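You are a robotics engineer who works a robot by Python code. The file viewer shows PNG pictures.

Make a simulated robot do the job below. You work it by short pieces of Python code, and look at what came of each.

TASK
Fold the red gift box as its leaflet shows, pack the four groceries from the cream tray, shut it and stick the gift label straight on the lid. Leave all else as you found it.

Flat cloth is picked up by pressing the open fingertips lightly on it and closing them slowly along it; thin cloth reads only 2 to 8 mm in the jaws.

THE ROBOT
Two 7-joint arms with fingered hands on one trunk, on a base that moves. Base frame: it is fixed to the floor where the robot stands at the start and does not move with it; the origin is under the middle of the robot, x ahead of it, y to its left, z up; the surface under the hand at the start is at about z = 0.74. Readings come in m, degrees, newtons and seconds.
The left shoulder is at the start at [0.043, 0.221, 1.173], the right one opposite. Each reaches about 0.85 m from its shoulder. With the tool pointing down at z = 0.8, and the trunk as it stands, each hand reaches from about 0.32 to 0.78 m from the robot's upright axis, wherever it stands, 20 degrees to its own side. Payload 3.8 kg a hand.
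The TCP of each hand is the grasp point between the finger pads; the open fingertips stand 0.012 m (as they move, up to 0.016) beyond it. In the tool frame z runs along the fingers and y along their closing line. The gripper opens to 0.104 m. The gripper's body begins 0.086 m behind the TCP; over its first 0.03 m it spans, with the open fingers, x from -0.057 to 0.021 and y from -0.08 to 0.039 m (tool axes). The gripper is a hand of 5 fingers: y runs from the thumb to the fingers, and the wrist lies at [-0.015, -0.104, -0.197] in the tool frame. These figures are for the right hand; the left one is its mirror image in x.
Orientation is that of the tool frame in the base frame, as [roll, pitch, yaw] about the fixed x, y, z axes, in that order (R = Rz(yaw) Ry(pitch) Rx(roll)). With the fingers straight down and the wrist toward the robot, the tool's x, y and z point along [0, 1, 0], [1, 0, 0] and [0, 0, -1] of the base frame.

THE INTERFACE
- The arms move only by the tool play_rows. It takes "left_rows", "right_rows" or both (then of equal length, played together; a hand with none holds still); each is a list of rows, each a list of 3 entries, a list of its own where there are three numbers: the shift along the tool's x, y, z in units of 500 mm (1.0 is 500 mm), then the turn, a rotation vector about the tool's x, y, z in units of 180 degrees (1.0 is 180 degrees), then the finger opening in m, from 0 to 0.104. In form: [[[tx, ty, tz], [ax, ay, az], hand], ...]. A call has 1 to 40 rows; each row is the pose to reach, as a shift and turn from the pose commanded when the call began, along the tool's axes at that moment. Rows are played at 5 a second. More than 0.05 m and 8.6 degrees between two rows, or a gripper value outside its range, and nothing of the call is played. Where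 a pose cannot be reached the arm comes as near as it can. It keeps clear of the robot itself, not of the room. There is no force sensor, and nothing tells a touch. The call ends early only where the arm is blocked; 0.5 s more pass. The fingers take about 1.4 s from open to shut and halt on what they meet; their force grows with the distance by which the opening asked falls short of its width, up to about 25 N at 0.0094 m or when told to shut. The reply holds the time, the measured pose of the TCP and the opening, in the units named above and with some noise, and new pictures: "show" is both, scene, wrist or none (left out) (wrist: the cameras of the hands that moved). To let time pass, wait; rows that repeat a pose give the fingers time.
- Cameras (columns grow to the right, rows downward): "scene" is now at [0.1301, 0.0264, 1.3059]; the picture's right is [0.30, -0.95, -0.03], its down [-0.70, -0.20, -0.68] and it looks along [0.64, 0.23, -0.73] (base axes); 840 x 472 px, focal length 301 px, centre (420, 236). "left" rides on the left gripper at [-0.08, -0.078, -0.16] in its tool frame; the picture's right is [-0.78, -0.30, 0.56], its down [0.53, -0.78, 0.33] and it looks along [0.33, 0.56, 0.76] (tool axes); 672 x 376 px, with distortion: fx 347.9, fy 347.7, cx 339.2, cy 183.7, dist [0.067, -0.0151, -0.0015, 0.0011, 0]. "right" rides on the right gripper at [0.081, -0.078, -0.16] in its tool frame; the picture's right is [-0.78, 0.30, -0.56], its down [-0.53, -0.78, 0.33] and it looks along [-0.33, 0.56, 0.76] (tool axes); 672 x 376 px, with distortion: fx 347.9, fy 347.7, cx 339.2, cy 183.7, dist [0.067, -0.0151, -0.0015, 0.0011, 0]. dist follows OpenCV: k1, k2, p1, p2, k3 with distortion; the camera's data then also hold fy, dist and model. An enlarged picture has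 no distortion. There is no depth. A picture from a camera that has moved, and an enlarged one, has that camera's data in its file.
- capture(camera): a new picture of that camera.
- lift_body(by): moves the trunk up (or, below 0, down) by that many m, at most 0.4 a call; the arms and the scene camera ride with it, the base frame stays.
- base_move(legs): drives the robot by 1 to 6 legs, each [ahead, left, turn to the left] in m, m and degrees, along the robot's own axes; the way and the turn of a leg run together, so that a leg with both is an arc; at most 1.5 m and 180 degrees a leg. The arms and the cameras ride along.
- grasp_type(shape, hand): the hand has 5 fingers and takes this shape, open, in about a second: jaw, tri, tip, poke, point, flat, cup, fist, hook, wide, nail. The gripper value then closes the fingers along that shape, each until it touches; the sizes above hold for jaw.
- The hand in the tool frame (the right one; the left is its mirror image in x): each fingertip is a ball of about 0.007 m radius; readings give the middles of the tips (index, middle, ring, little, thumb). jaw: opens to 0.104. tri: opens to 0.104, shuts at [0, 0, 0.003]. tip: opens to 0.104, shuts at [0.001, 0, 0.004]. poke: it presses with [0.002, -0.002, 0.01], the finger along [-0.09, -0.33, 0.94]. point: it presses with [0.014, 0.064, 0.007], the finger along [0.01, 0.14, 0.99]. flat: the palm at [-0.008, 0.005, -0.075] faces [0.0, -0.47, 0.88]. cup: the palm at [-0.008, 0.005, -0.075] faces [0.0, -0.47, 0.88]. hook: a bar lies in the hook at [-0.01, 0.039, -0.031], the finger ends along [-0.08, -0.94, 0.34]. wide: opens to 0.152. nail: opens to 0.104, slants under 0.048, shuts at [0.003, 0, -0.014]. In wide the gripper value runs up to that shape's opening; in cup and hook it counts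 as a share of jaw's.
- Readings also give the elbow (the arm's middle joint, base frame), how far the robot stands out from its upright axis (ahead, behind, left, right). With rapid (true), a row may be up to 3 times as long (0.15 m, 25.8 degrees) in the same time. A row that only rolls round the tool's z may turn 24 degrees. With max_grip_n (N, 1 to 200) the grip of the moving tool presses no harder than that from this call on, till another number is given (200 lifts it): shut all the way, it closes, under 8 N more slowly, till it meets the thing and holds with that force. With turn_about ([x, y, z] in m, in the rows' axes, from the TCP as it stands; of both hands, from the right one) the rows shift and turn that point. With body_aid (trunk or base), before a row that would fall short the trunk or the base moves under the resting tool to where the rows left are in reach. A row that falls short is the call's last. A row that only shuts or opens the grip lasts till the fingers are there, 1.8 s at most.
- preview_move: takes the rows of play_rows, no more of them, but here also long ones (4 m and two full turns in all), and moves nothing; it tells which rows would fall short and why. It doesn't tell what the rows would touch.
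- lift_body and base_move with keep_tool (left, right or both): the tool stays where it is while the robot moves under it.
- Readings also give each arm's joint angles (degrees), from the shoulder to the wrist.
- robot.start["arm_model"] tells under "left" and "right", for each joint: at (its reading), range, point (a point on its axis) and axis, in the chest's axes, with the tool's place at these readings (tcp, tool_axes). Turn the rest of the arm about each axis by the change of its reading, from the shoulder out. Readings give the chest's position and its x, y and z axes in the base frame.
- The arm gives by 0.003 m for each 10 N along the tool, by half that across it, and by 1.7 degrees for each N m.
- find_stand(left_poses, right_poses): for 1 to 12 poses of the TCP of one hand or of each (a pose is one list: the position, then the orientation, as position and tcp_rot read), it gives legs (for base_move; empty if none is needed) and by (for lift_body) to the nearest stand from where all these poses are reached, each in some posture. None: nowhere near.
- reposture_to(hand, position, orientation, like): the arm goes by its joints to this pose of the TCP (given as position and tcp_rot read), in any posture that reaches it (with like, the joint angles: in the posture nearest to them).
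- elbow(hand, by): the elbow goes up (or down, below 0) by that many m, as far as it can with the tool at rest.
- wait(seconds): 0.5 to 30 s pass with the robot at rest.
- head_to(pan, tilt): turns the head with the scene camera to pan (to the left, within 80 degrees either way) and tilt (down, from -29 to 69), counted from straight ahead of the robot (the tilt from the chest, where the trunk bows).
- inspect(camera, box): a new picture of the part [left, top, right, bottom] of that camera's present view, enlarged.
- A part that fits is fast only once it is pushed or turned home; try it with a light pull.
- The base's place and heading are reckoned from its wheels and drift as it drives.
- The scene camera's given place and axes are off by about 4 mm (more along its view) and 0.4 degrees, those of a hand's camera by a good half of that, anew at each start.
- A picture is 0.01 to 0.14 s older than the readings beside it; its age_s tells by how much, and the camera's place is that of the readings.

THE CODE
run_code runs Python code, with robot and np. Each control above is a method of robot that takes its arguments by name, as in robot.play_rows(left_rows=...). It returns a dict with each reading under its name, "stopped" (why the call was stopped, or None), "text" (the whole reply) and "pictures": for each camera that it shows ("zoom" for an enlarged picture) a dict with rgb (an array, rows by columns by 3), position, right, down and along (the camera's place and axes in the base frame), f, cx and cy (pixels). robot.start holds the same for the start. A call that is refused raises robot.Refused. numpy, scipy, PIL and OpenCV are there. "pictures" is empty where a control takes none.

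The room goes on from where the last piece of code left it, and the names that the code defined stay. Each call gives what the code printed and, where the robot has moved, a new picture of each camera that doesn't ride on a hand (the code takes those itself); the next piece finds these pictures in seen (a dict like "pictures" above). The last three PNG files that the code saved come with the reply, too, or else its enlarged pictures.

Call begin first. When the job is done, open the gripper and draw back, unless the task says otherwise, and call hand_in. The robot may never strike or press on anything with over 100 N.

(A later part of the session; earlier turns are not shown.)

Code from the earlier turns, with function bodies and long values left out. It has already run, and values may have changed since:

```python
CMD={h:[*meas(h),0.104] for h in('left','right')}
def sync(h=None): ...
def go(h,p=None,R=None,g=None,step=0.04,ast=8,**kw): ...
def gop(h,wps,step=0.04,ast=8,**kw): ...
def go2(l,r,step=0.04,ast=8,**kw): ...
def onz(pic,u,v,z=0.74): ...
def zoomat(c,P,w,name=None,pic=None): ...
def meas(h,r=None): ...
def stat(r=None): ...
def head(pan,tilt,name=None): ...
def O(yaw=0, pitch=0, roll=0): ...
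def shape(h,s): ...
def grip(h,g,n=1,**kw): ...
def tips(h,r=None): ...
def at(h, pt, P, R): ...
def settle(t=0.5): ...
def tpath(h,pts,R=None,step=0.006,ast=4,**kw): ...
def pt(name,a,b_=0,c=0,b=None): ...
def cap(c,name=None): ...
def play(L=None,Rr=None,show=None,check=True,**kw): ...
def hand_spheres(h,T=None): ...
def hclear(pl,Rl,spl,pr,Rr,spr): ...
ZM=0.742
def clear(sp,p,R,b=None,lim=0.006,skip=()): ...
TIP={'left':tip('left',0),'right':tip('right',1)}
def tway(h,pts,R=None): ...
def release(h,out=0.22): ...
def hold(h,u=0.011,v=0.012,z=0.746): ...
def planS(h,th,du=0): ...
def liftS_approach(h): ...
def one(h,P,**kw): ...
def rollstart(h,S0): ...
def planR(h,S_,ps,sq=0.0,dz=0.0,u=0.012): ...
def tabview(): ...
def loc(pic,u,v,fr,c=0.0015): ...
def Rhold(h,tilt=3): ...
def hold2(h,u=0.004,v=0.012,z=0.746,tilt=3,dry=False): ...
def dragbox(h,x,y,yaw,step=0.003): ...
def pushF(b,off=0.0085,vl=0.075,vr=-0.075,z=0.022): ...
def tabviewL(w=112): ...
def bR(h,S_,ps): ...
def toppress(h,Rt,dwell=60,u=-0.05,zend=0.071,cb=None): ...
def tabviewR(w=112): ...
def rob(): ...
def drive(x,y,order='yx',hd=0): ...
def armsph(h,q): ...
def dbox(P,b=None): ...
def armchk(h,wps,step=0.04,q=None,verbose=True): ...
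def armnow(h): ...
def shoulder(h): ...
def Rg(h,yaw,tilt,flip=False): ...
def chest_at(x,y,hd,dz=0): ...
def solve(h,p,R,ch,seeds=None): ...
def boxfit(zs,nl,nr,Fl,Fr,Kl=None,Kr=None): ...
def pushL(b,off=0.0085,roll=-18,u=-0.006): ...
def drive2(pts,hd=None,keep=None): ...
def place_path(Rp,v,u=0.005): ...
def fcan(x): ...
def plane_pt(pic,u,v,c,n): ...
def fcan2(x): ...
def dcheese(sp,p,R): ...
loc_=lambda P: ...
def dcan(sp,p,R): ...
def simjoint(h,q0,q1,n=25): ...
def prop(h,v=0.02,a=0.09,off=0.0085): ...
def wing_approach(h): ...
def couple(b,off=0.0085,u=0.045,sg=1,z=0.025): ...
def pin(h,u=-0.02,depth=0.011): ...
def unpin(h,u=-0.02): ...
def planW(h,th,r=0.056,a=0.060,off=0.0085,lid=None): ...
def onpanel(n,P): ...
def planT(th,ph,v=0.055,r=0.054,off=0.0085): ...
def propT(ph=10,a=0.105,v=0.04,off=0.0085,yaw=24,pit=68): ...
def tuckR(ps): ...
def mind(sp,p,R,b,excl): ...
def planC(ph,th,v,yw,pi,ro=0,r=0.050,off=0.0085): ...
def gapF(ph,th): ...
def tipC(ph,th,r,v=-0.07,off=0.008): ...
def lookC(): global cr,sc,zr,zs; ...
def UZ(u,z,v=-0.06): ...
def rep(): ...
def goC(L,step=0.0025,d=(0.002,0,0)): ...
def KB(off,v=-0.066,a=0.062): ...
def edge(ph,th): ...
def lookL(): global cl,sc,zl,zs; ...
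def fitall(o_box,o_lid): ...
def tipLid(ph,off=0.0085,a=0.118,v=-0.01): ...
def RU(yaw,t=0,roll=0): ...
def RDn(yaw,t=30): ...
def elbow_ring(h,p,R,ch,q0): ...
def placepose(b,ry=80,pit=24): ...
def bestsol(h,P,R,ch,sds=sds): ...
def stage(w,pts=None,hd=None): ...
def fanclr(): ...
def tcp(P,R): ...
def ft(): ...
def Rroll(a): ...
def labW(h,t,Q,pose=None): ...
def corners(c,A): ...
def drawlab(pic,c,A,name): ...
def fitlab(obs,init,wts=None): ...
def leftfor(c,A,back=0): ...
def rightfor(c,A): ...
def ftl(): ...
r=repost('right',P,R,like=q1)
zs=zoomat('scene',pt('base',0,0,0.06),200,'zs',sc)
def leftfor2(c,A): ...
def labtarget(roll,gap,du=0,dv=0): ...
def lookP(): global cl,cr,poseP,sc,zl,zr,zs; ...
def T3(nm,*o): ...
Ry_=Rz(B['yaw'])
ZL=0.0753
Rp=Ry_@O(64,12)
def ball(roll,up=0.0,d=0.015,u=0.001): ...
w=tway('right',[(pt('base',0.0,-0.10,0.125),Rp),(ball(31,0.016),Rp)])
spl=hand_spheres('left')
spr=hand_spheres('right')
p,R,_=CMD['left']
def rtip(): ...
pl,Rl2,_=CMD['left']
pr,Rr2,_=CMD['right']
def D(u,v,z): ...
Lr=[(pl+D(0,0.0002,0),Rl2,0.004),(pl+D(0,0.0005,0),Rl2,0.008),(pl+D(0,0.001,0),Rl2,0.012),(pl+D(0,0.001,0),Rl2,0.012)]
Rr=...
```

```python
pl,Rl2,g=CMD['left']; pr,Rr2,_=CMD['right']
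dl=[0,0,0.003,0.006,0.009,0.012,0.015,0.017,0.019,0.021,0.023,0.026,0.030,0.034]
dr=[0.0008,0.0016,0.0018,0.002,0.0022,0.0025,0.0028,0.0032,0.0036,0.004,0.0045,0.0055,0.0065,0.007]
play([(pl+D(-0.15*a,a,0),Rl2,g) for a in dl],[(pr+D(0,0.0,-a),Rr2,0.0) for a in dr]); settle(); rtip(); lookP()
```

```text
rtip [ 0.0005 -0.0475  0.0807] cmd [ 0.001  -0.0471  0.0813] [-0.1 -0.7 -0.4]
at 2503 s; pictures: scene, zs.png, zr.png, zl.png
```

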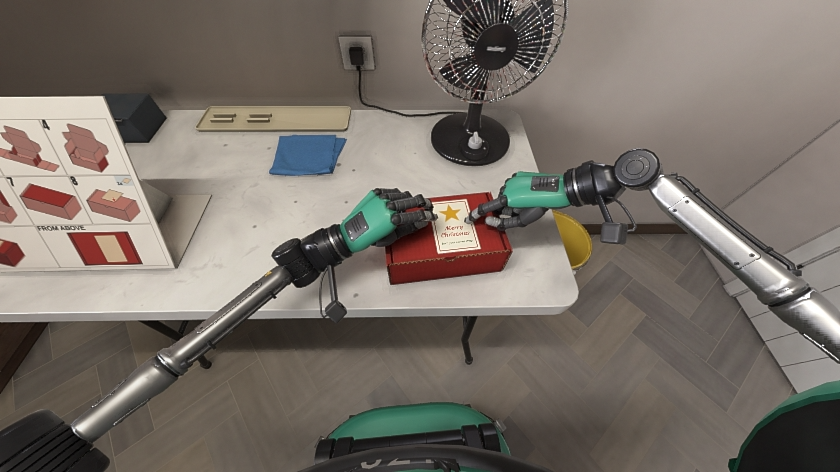

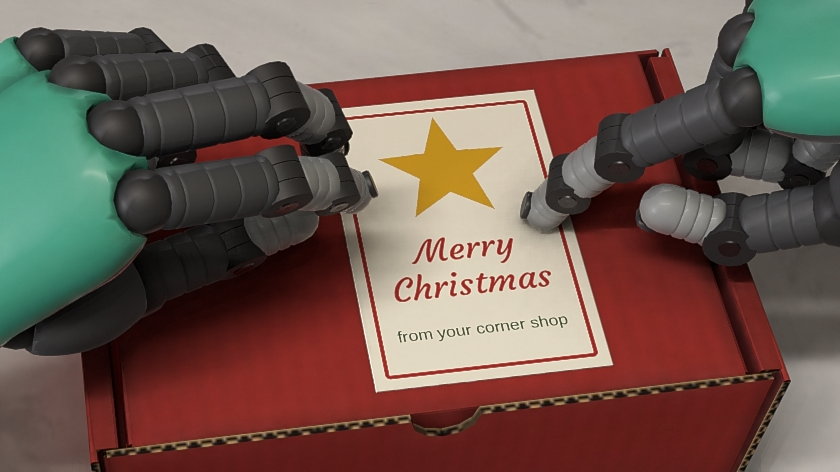

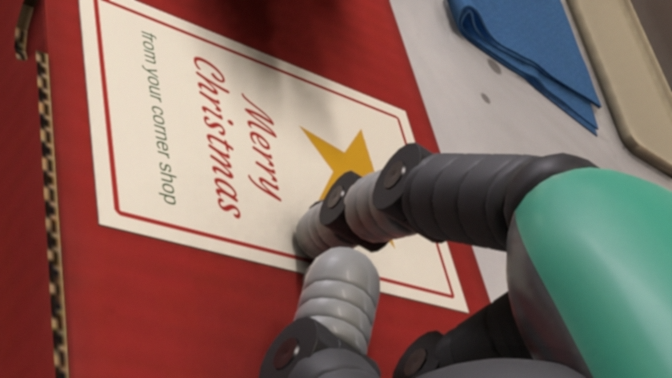

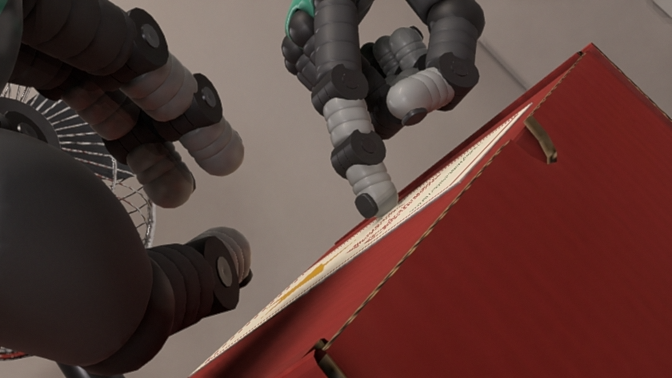

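```python
pl,Rl2,g=CMD['left']
w=[(pl+D(-0.005,0.02,0.02),Rl2),(pl+D(-0.02,0.085,0.05),Rl2)]; o=armchk('left',w,step=0.01); assert o[:,4:].min()>8
gop('left',w,step=0.012); settle(); lookP()
for nm,uv in (('nr',(612,365)),('fr',(534,90)),('nl',(376,391))): print(nm,np.round(loc_(onz(zs,*uv,ZM+0.0745)),4))
```

```text
ikerr 0.0  leaf arm 195 hand 181  box arm 109 hand 13 q [ 16.  48. -36. 108. -16.  39.  51.] elb [0.12 0.18 0.94]
nr [-0.0576 -0.0563  0.0745]
fr [ 0.0582 -0.0574  0.0745]
nl [-0.0572  0.0199  0.0745]
at 2506 s; pictures: scene, zs.png, zr.png, zl.png
```

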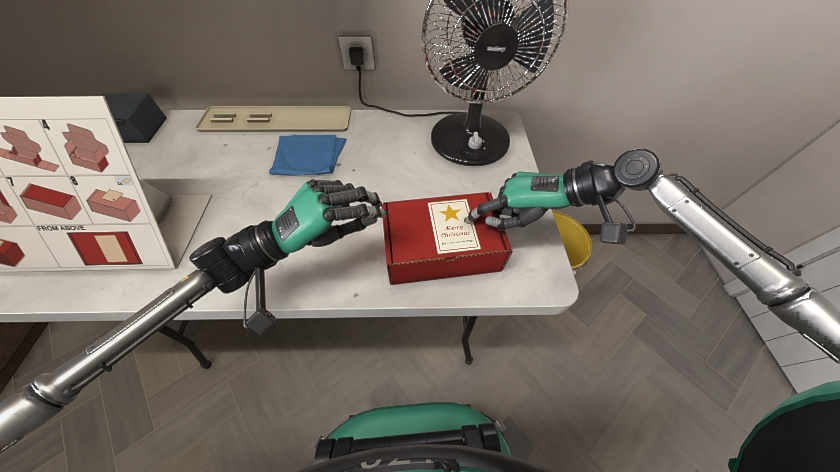

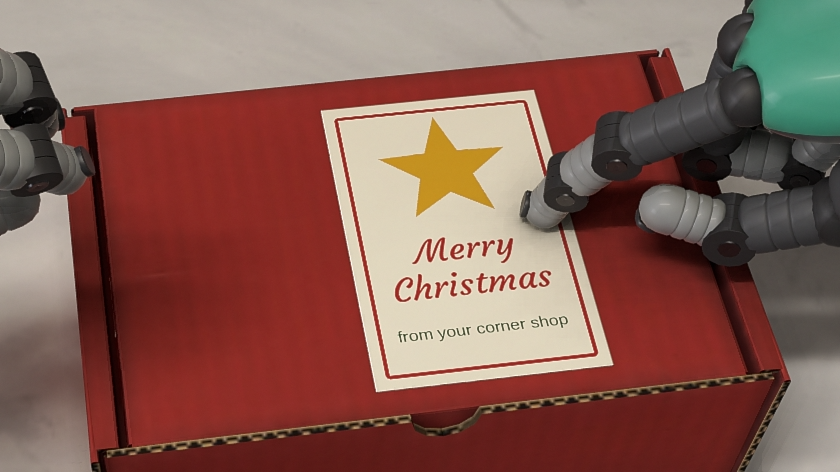

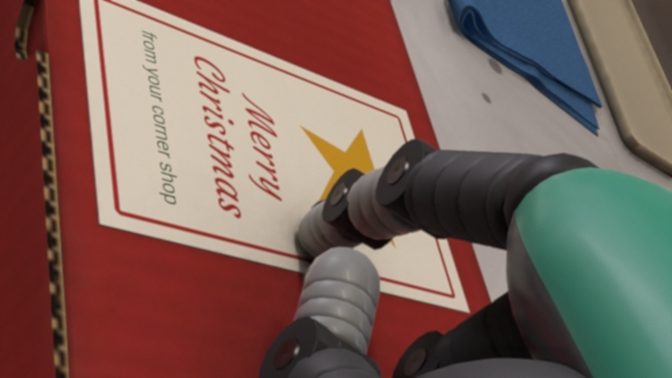

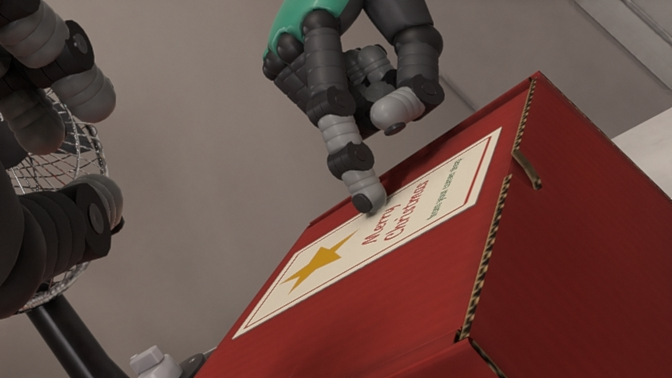

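```python
Rp=Ry_@O(60,-2)
def LB(u,v,z): return pt('base',u,-0.019+v,z)
p,R,_=CMD['right']; go('right',p+[0,0,0.012],R,step=0.004)
tpath('right',[(LB(0,0,0.094),Rp)],step=0.008,ast=4); settle(); sync('right')
tpath('right',[LB(0,0,0.085)],step=0.003); settle(); rtip()
for z in (0.081,0.078,0.075):
    tpath('right',[LB(0,0,z)],step=0.0015); settle(1.0); rtip()
lookP()
```

```text
rtip [-0.001  -0.0191  0.0847] cmd [ 0.    -0.019  0.085] [-0.7 -0.8 -0.6]
rtip [-0.0018 -0.0179  0.0817] cmd [ 0.    -0.019  0.081] [-1.6  0.4 -0. ]
rtip [ 0.0004 -0.0196  0.0796] cmd [ 0.    -0.019  0.078] [ 0.1 -1.2  1.6]
rtip [-0.0015 -0.019   0.0785] cmd [ 0.    -0.019  0.075] [-0.9 -0.2  2.4]
at 2516 s; pictures: scene, zs.png, zr.png, zl.png
```

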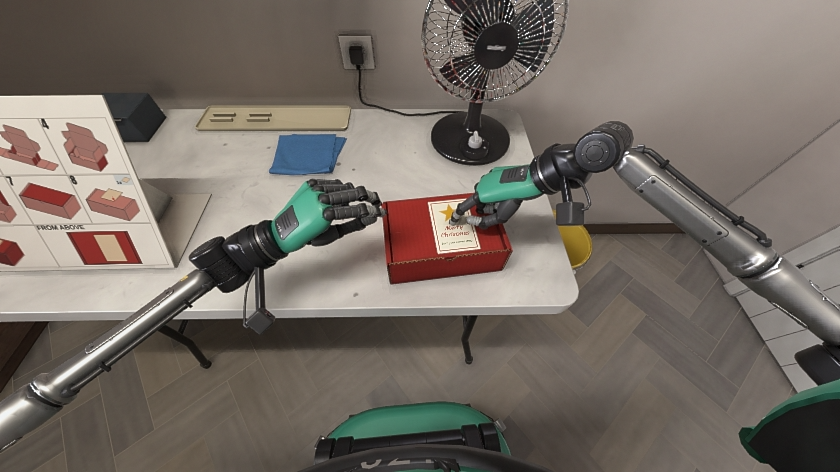

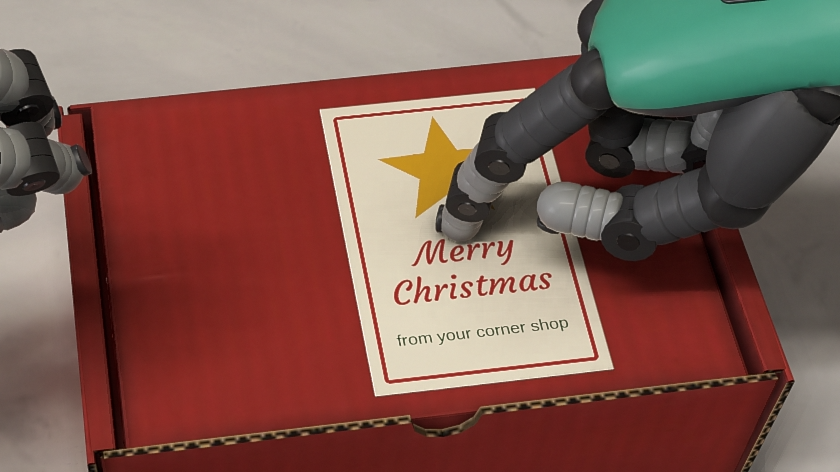

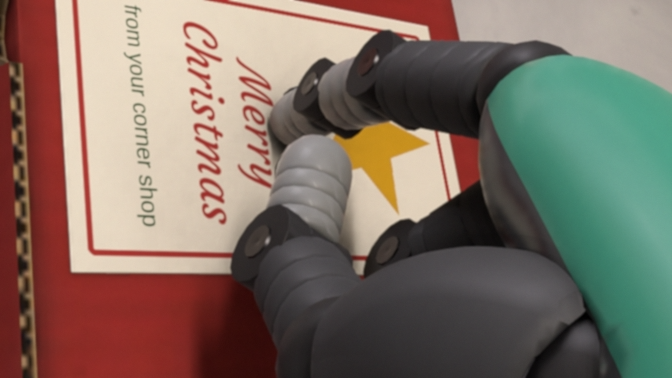

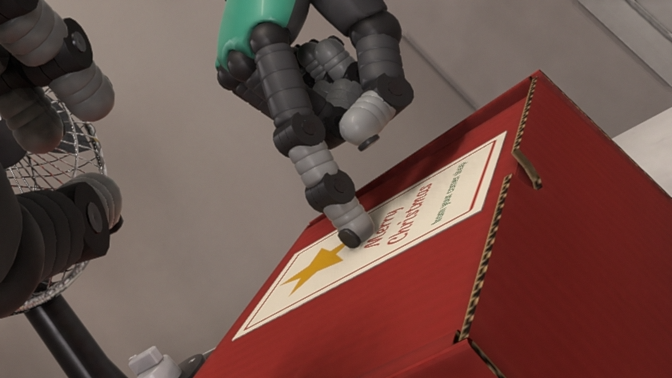

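```python
tpath('right',[LB(0,0,0.073)],step=0.0015); settle(1.5); rtip()
pts=[(0.04,0.024),(0.04,-0.024),(0.0,-0.026),(-0.04,-0.024),(-0.04,0.024),(0.0,0.026)]
cur=(0,0)
for u,v in pts:
    zc=0.0785+u*0.035
    tpath('right',[LB(*cur,0.093)],step=0.005); tpath('right',[LB(u,v,0.093)],step=0.015); 
    tpath('right',[LB(u,v,0.085)],step=0.004); tpath('right',[LB(u,v,zc-0.004)],step=0.002); settle(1.0); rtip(); cur=(u,v)
tpath('right',[LB(*cur,0.10)],step=0.004); settle(1.0)
lookP()
```

```text
rtip [ 0.0004 -0.0184  0.0792] cmd [ 0.    -0.019  0.073] [0.8 0.9 4.8]
rtip [0.0399 0.0058 0.0811] cmd [0.04   0.005  0.0759] [0.2 0.5 3.8]
rtip [ 0.0401 -0.0428  0.0799] cmd [ 0.04   -0.043   0.0759] [ 0.3 -1.   2.1]
rtip [ 0.0007 -0.0455  0.0808] cmd [-0.     -0.045   0.0745] [ 0.2 -0.5  3.9]
rtip [-0.0405 -0.0421  0.0777] cmd [-0.04   -0.043   0.0731] [-0.3 -0.   3.6]
rtip [-0.0399  0.0044  0.077 ] cmd [-0.04    0.005   0.0731] [ 0.6 -1.3  2. ]
rtip [-0.0005  0.0041  0.0796] cmd [0.     0.007  0.0745] [ 0.1 -2.6  2.8]
at 2554 s; pictures: scene, zs.png, zr.png, zl.png
```

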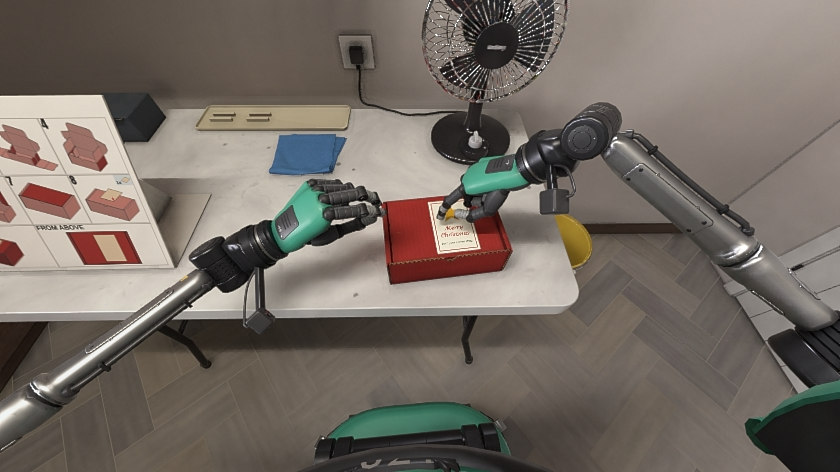

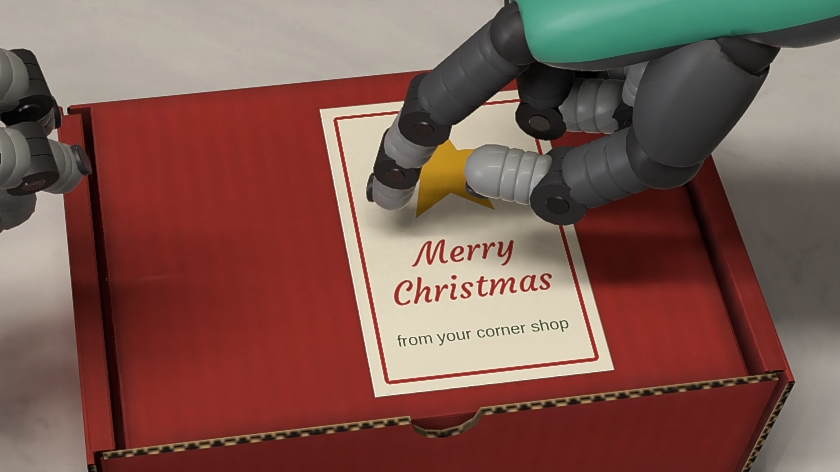

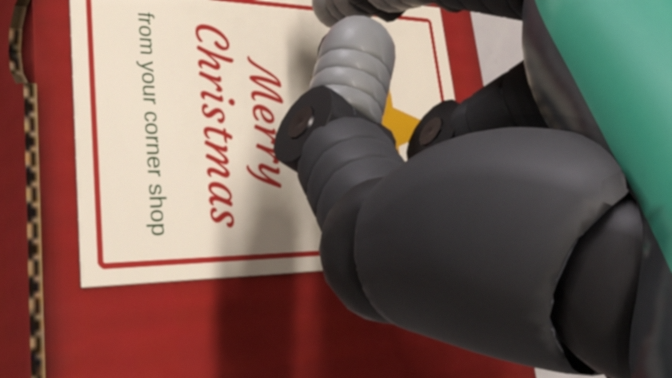

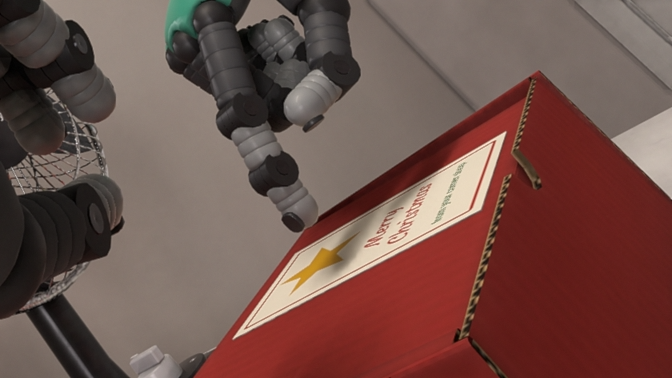

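```python
zs0=zs
tpath('right',[LB(0.02,0.005,0.095)],step=0.01); settle(); sync('right'); tpath('right',[LB(0.02,0.005,0.085)],step=0.003); tpath('right',[LB(0.02,0.005,0.0793)],step=0.0015); settle(); rtip()
tpath('right',[LB(0.02,-0.003,0.0793)],step=0.001); settle(); rtip()
tpath('right',[LB(0.02,-0.003,0.10)],step=0.003); settle()
w=tway('right',[(pt('base',-0.01,-0.10,0.125),Ry_@O(60,10)),(pt('base',-0.03,-0.17,0.13),Ry_@O(62,24))]); armchk('right',w,step=0.02); gop('right',w,step=0.02,ast=6); settle(1)
lookP()
```

```text
rtip [ 0.0206 -0.0146  0.0792] cmd [ 0.02   -0.014   0.0793] [ 1.1 -1.1 -0.1]
rtip [ 0.0218 -0.0238  0.0795] cmd [ 0.02   -0.022   0.0793] [ 1.7 -0.6  0.8]
ikerr 0.0  leaf arm 696 hand 548  box arm 201 hand 21 q [ -5.  54.  13. 101. 112. -69. -73.] elb [ 0.06 -0.71  0.98]
at 2566 s; pictures: scene, zs.png, zr.png, zl.png
```

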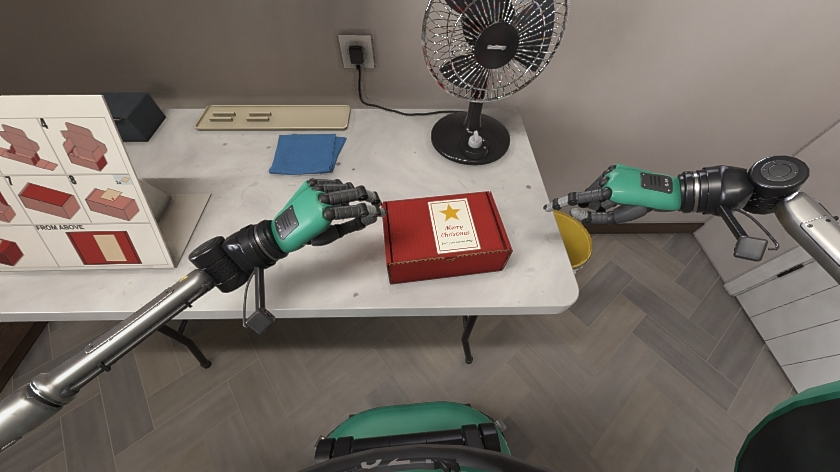

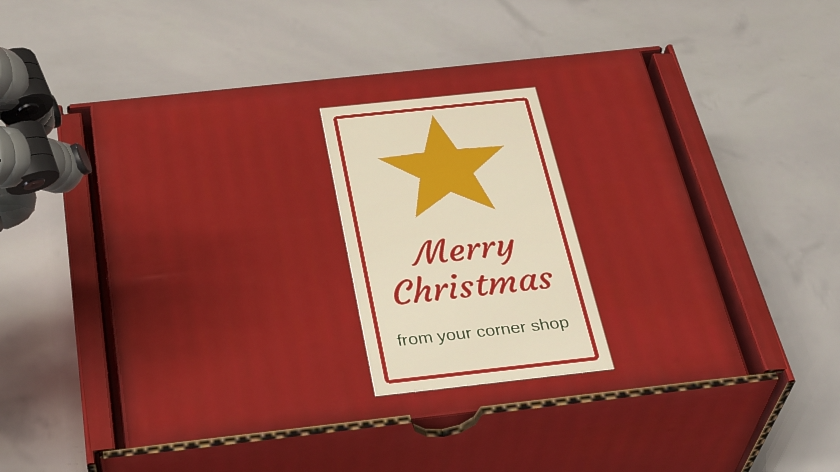

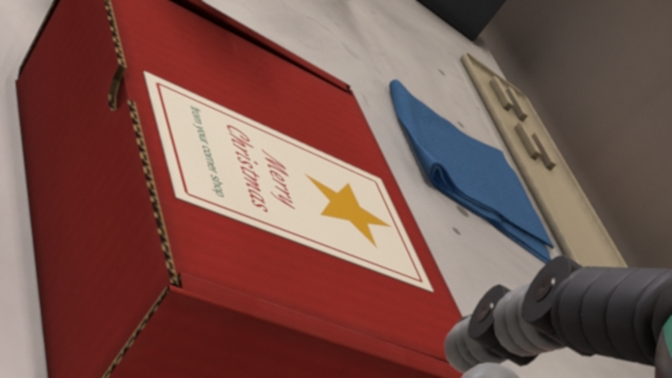

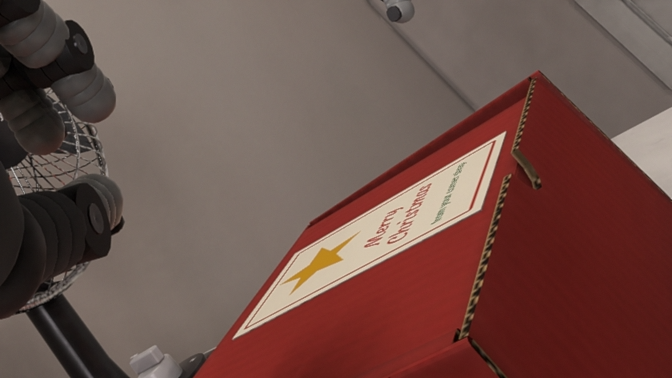

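```python
pl,Rl2,g=CMD['left']
w=[(pl+D(-0.035,0.05,0.0),Ry_@O(-55,35))]; o=armchk('left',w,step=0.01); assert o[:,4:].min()>15
gop('left',w,step=0.015,ast=6); settle(1)
sc=cap('scene'); zs=zoomat('scene',pt('base',0,0,0.07),170,'zs',sc)
cl=cap('left'); zl=zoomat('left',pt('base',-0.0,0.10,0.07),230,'zl',cl)
cr=cap('right'); zr=zoomat('right',pt('base',-0.03,-0.10,0.07),200,'zr',cr)
```

```text
ikerr 0.0  leaf arm 206 hand 191  box arm 207 hand 65 q [ 40.  81. -62. 139.   7.  -9.  56.] elb [0.12 0.26 1.09]
at 2570 s; pictures: scene, zs.png, zl.png, zr.png
```

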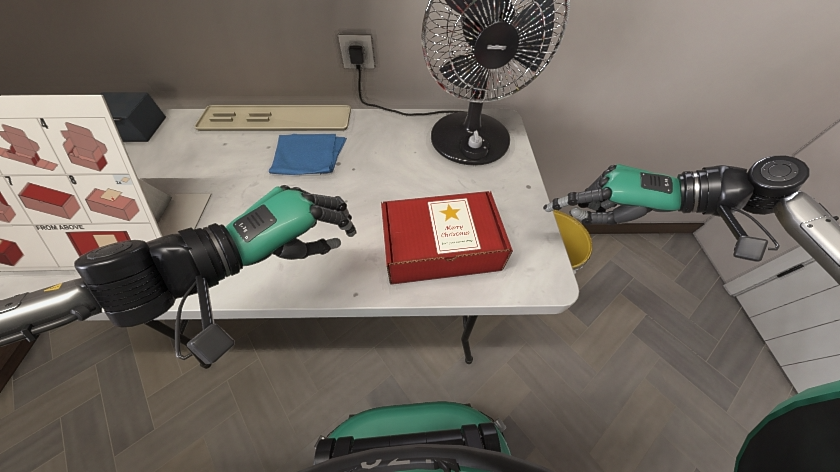

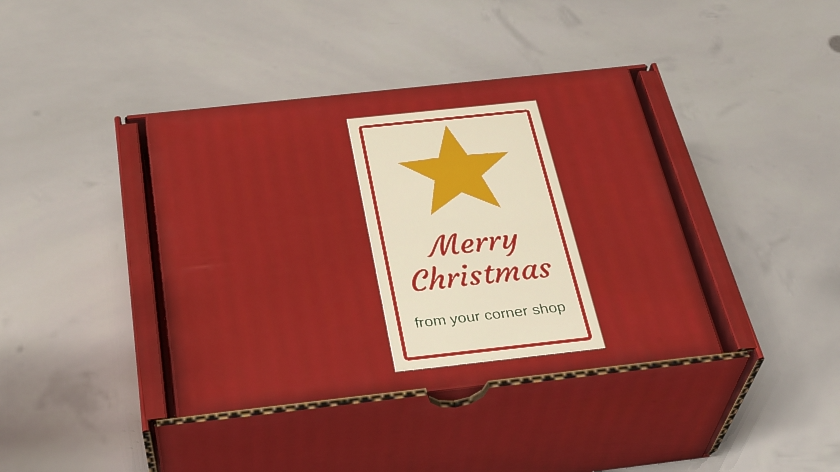

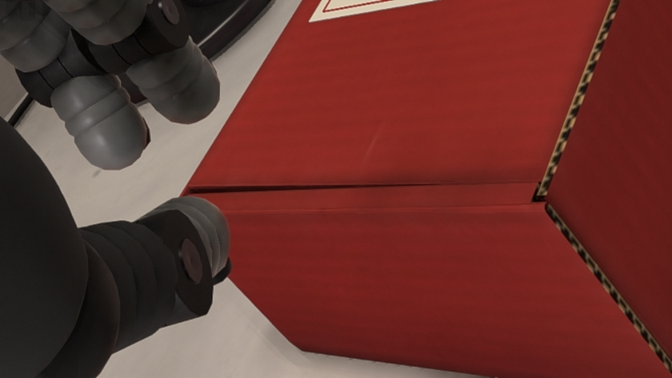

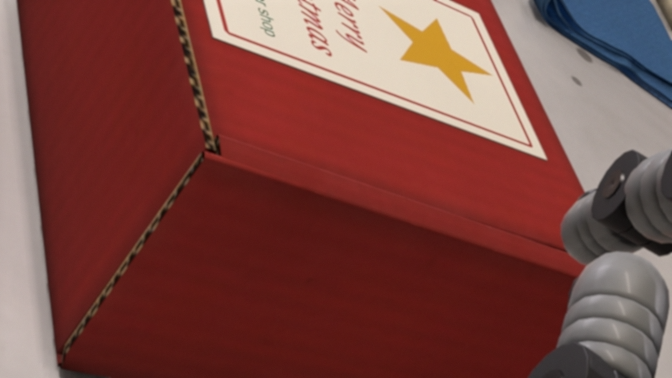

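```python
T3('R strip inner',(zs,(736,349)),(zr,(218,135))); T3('R outer',(zs,(764,358)),(zr,(204,151)))
T3('L strip inner',(zs,(164,418)),(zl,(539,183))); T3('L outer',(zs,(143,431)),(zl,(546,204)))
T3('lab nr',(zs,(605,347)),(zr,(212,37))); T3('lab fr',(zs,(536,100)),(zr,(547,159))); T3('lab fl',(zs,(347,119)),(zl,(309,22)))
pl,Rl2,g=CMD['left']; pr,Rr2,_=CMD['right']
go2((pl+[-0.02,0.02,0.04],Rl2),(pr+[-0.03,-0.02,0.06],Rr2),step=0.02); settle()
r=rob(); drive2([(r[0]-0.15,r[1])])
shape('left','jaw'); shape('right','jaw'); grip('left',0.1,max_grip_n=200); grip('right',0.1,max_grip_n=200); settle(10); stat()
sc=head(5,38,'sc'); zs=zoomat('scene',pt('base',0,0,0.05),140,'zs',sc)
```

```text
R strip inner [-0.0656 -0.1019  0.0755] [0.4, 0.4]
R outer [-0.0709 -0.1104  0.0764] [0.5, 0.5]
L strip inner [-0.0672  0.1026  0.0737] [1.1, 1.1]
L outer [-0.0721  0.1102  0.0749] [1.2, 1.2]
lab nr [-0.0567 -0.0569  0.0713] [0.0, 0.0]
lab fr [ 0.0568 -0.0566  0.0757] [0.5, 0.5]
lab fl [0.058  0.0192 0.074 ] [0.6, 0.6]
Traceback (most recent call last):
  File "code348", line 6, in <module>
    go2((pl+[-0.02,0.02,0.04],Rl2),(pr+[-0.03,-0.02,0.06],Rr2),step=0.02); settle()
    ~~~^^^^^^^^^^^^^^^^^^^^^^^^^^^^^^^^^^^^^^^^^^^^^^^^^^^^^^^^^^^^^^^^^^
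  File "code2", line 74, in go2
    return play(interp(*CMD['left'],*T['left'],n),interp(*CMD['right'],*T['right'],n),**kw)
  File "code43", line 12, in play
    if 'every row is in reach' not in t: raise RuntimeError('preview: '+t)
                                         ^^^^^^^^^^^^^^^^^^^^^^^^^^^^^^^^^
RuntimeError: preview: left hand would fall short: row 4 (row 4: joint 4 at its end (1 is at the shoulder); short by 0.013 m and 0.0 degrees; the last pose is in reach with the trunk moved by 0.05 m; with body_aid the robot looks for a place from which the rows are in reach)
left fingertips at the last pose, as now bent (base frame): [[0.427, -0.06, 0.946], [0.438, -0.046, 0.946], [0.408, -0.002, 0.983], [0.411, 0.009, 0.987], [0.415, -0.039, 0.931]]
right fingertips at the last pose, as now bent (base frame): [[0.553, -0.401, 0.933], [0.56, -0.491, 0.957], [0.574, -0.499, 0.961], [0.586, -0.502, 0.965], [0.542, -0.44, 0.944]]
at 2570 s; pictures: scene
```

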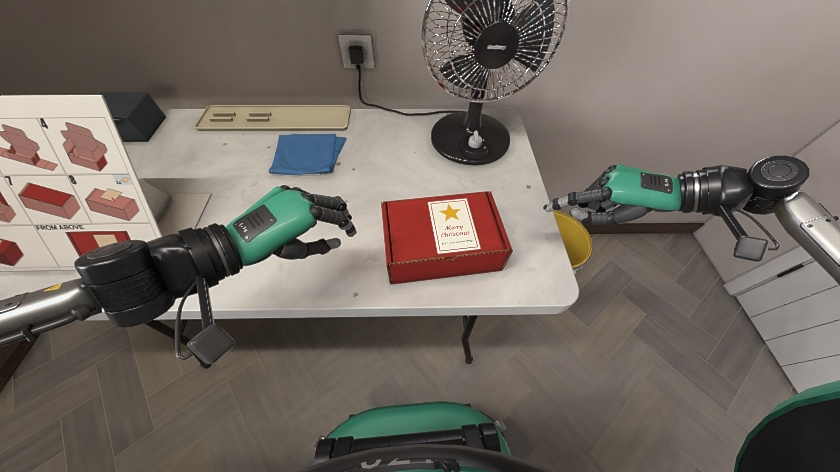

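```python
r=rob(); drive2([(r[0]-0.18,r[1])])
shape('left','jaw'); shape('right','jaw'); grip('left',0.1,max_grip_n=200); grip('right',0.1,max_grip_n=200); settle(10); stat()
sc=head(8,36,'sc'); zs=zoomat('scene',pt('base',0,0,0.05),130,'zs',sc)
```

```text
robot [-0.158 -0.248  0.   ]
jaw 0.1006 [[-0.006, 0.0577, 0.0027], [0.0109, 0.0578, 0.0036], [0.0283, 0.0552, 0.0012], [0.0427, 0.0477, -0.0147], [0.0, -0.0577, 0.0024]]
jaw 0.0989 [[0.0062, 0.0589, 0.0026], [-0.011, 0.0546, 0.0056], [-0.0273, 0.049, 0.0019], [-0.0436, 0.0465, -0.0136], [0.0029, -0.0525, 0.0047]]
left [ 0.2368 -0.169   0.9015] [ -0.2 -35.1 -52.3] g 0.0981 err mm [ 0.4 -0.  -0.2] ang 0.1 J [48.5, 81.2, -71.0, 138.9, -0.6, -8.3, 64.8] elb [-0.05  0.26  1.09]
right [ 0.2737 -0.5638  0.8471] [ -0.1 -24.3  64.9] g 0.0996 err mm [ 0.3  0.  -0.2] ang 0.0 J [-6.1, 58.5, 11.5, 100.5, 116.9, -66.1, -74.8] elb [-0.12 -0.72  0.99]
t 2585.0 stopped None chest [-0.147 -0.247  1.15 ]
at 2586 s; pictures: scene, sc.png, zs.png
```

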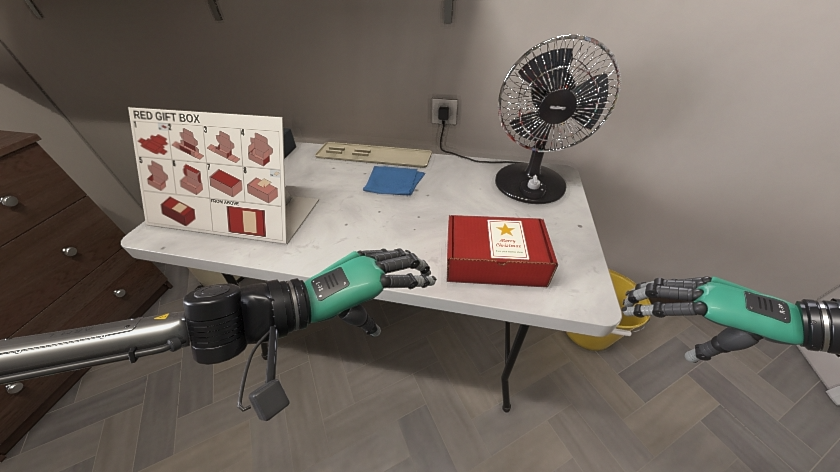

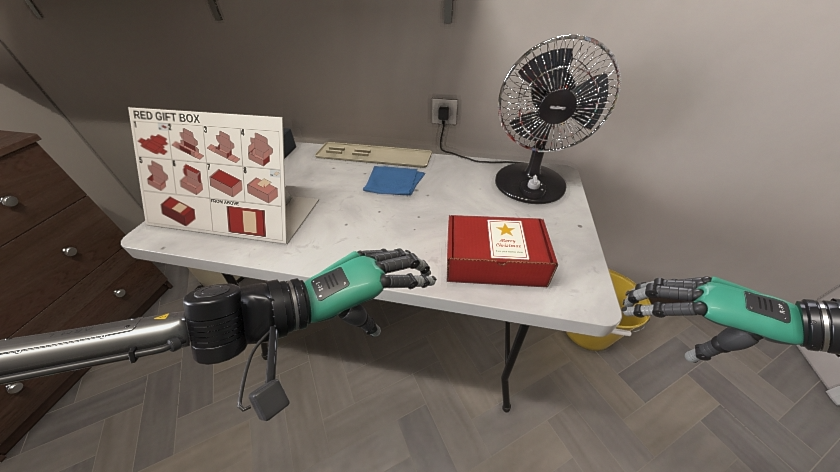

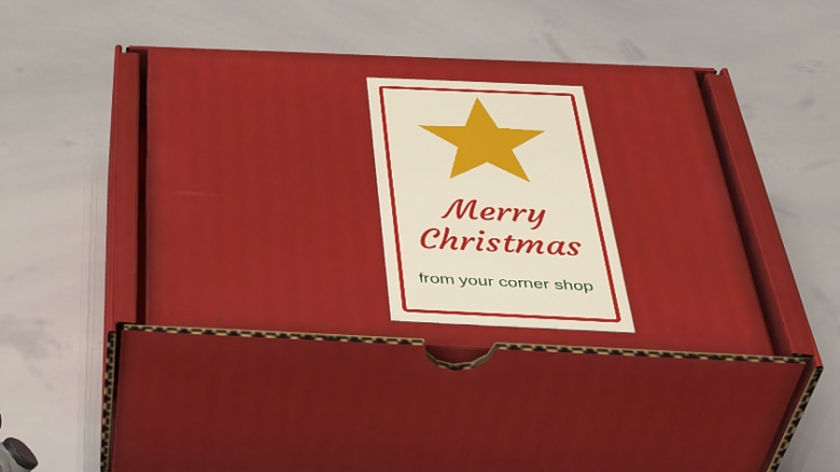

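Request:
hand_in()

```text
Handed in.
```

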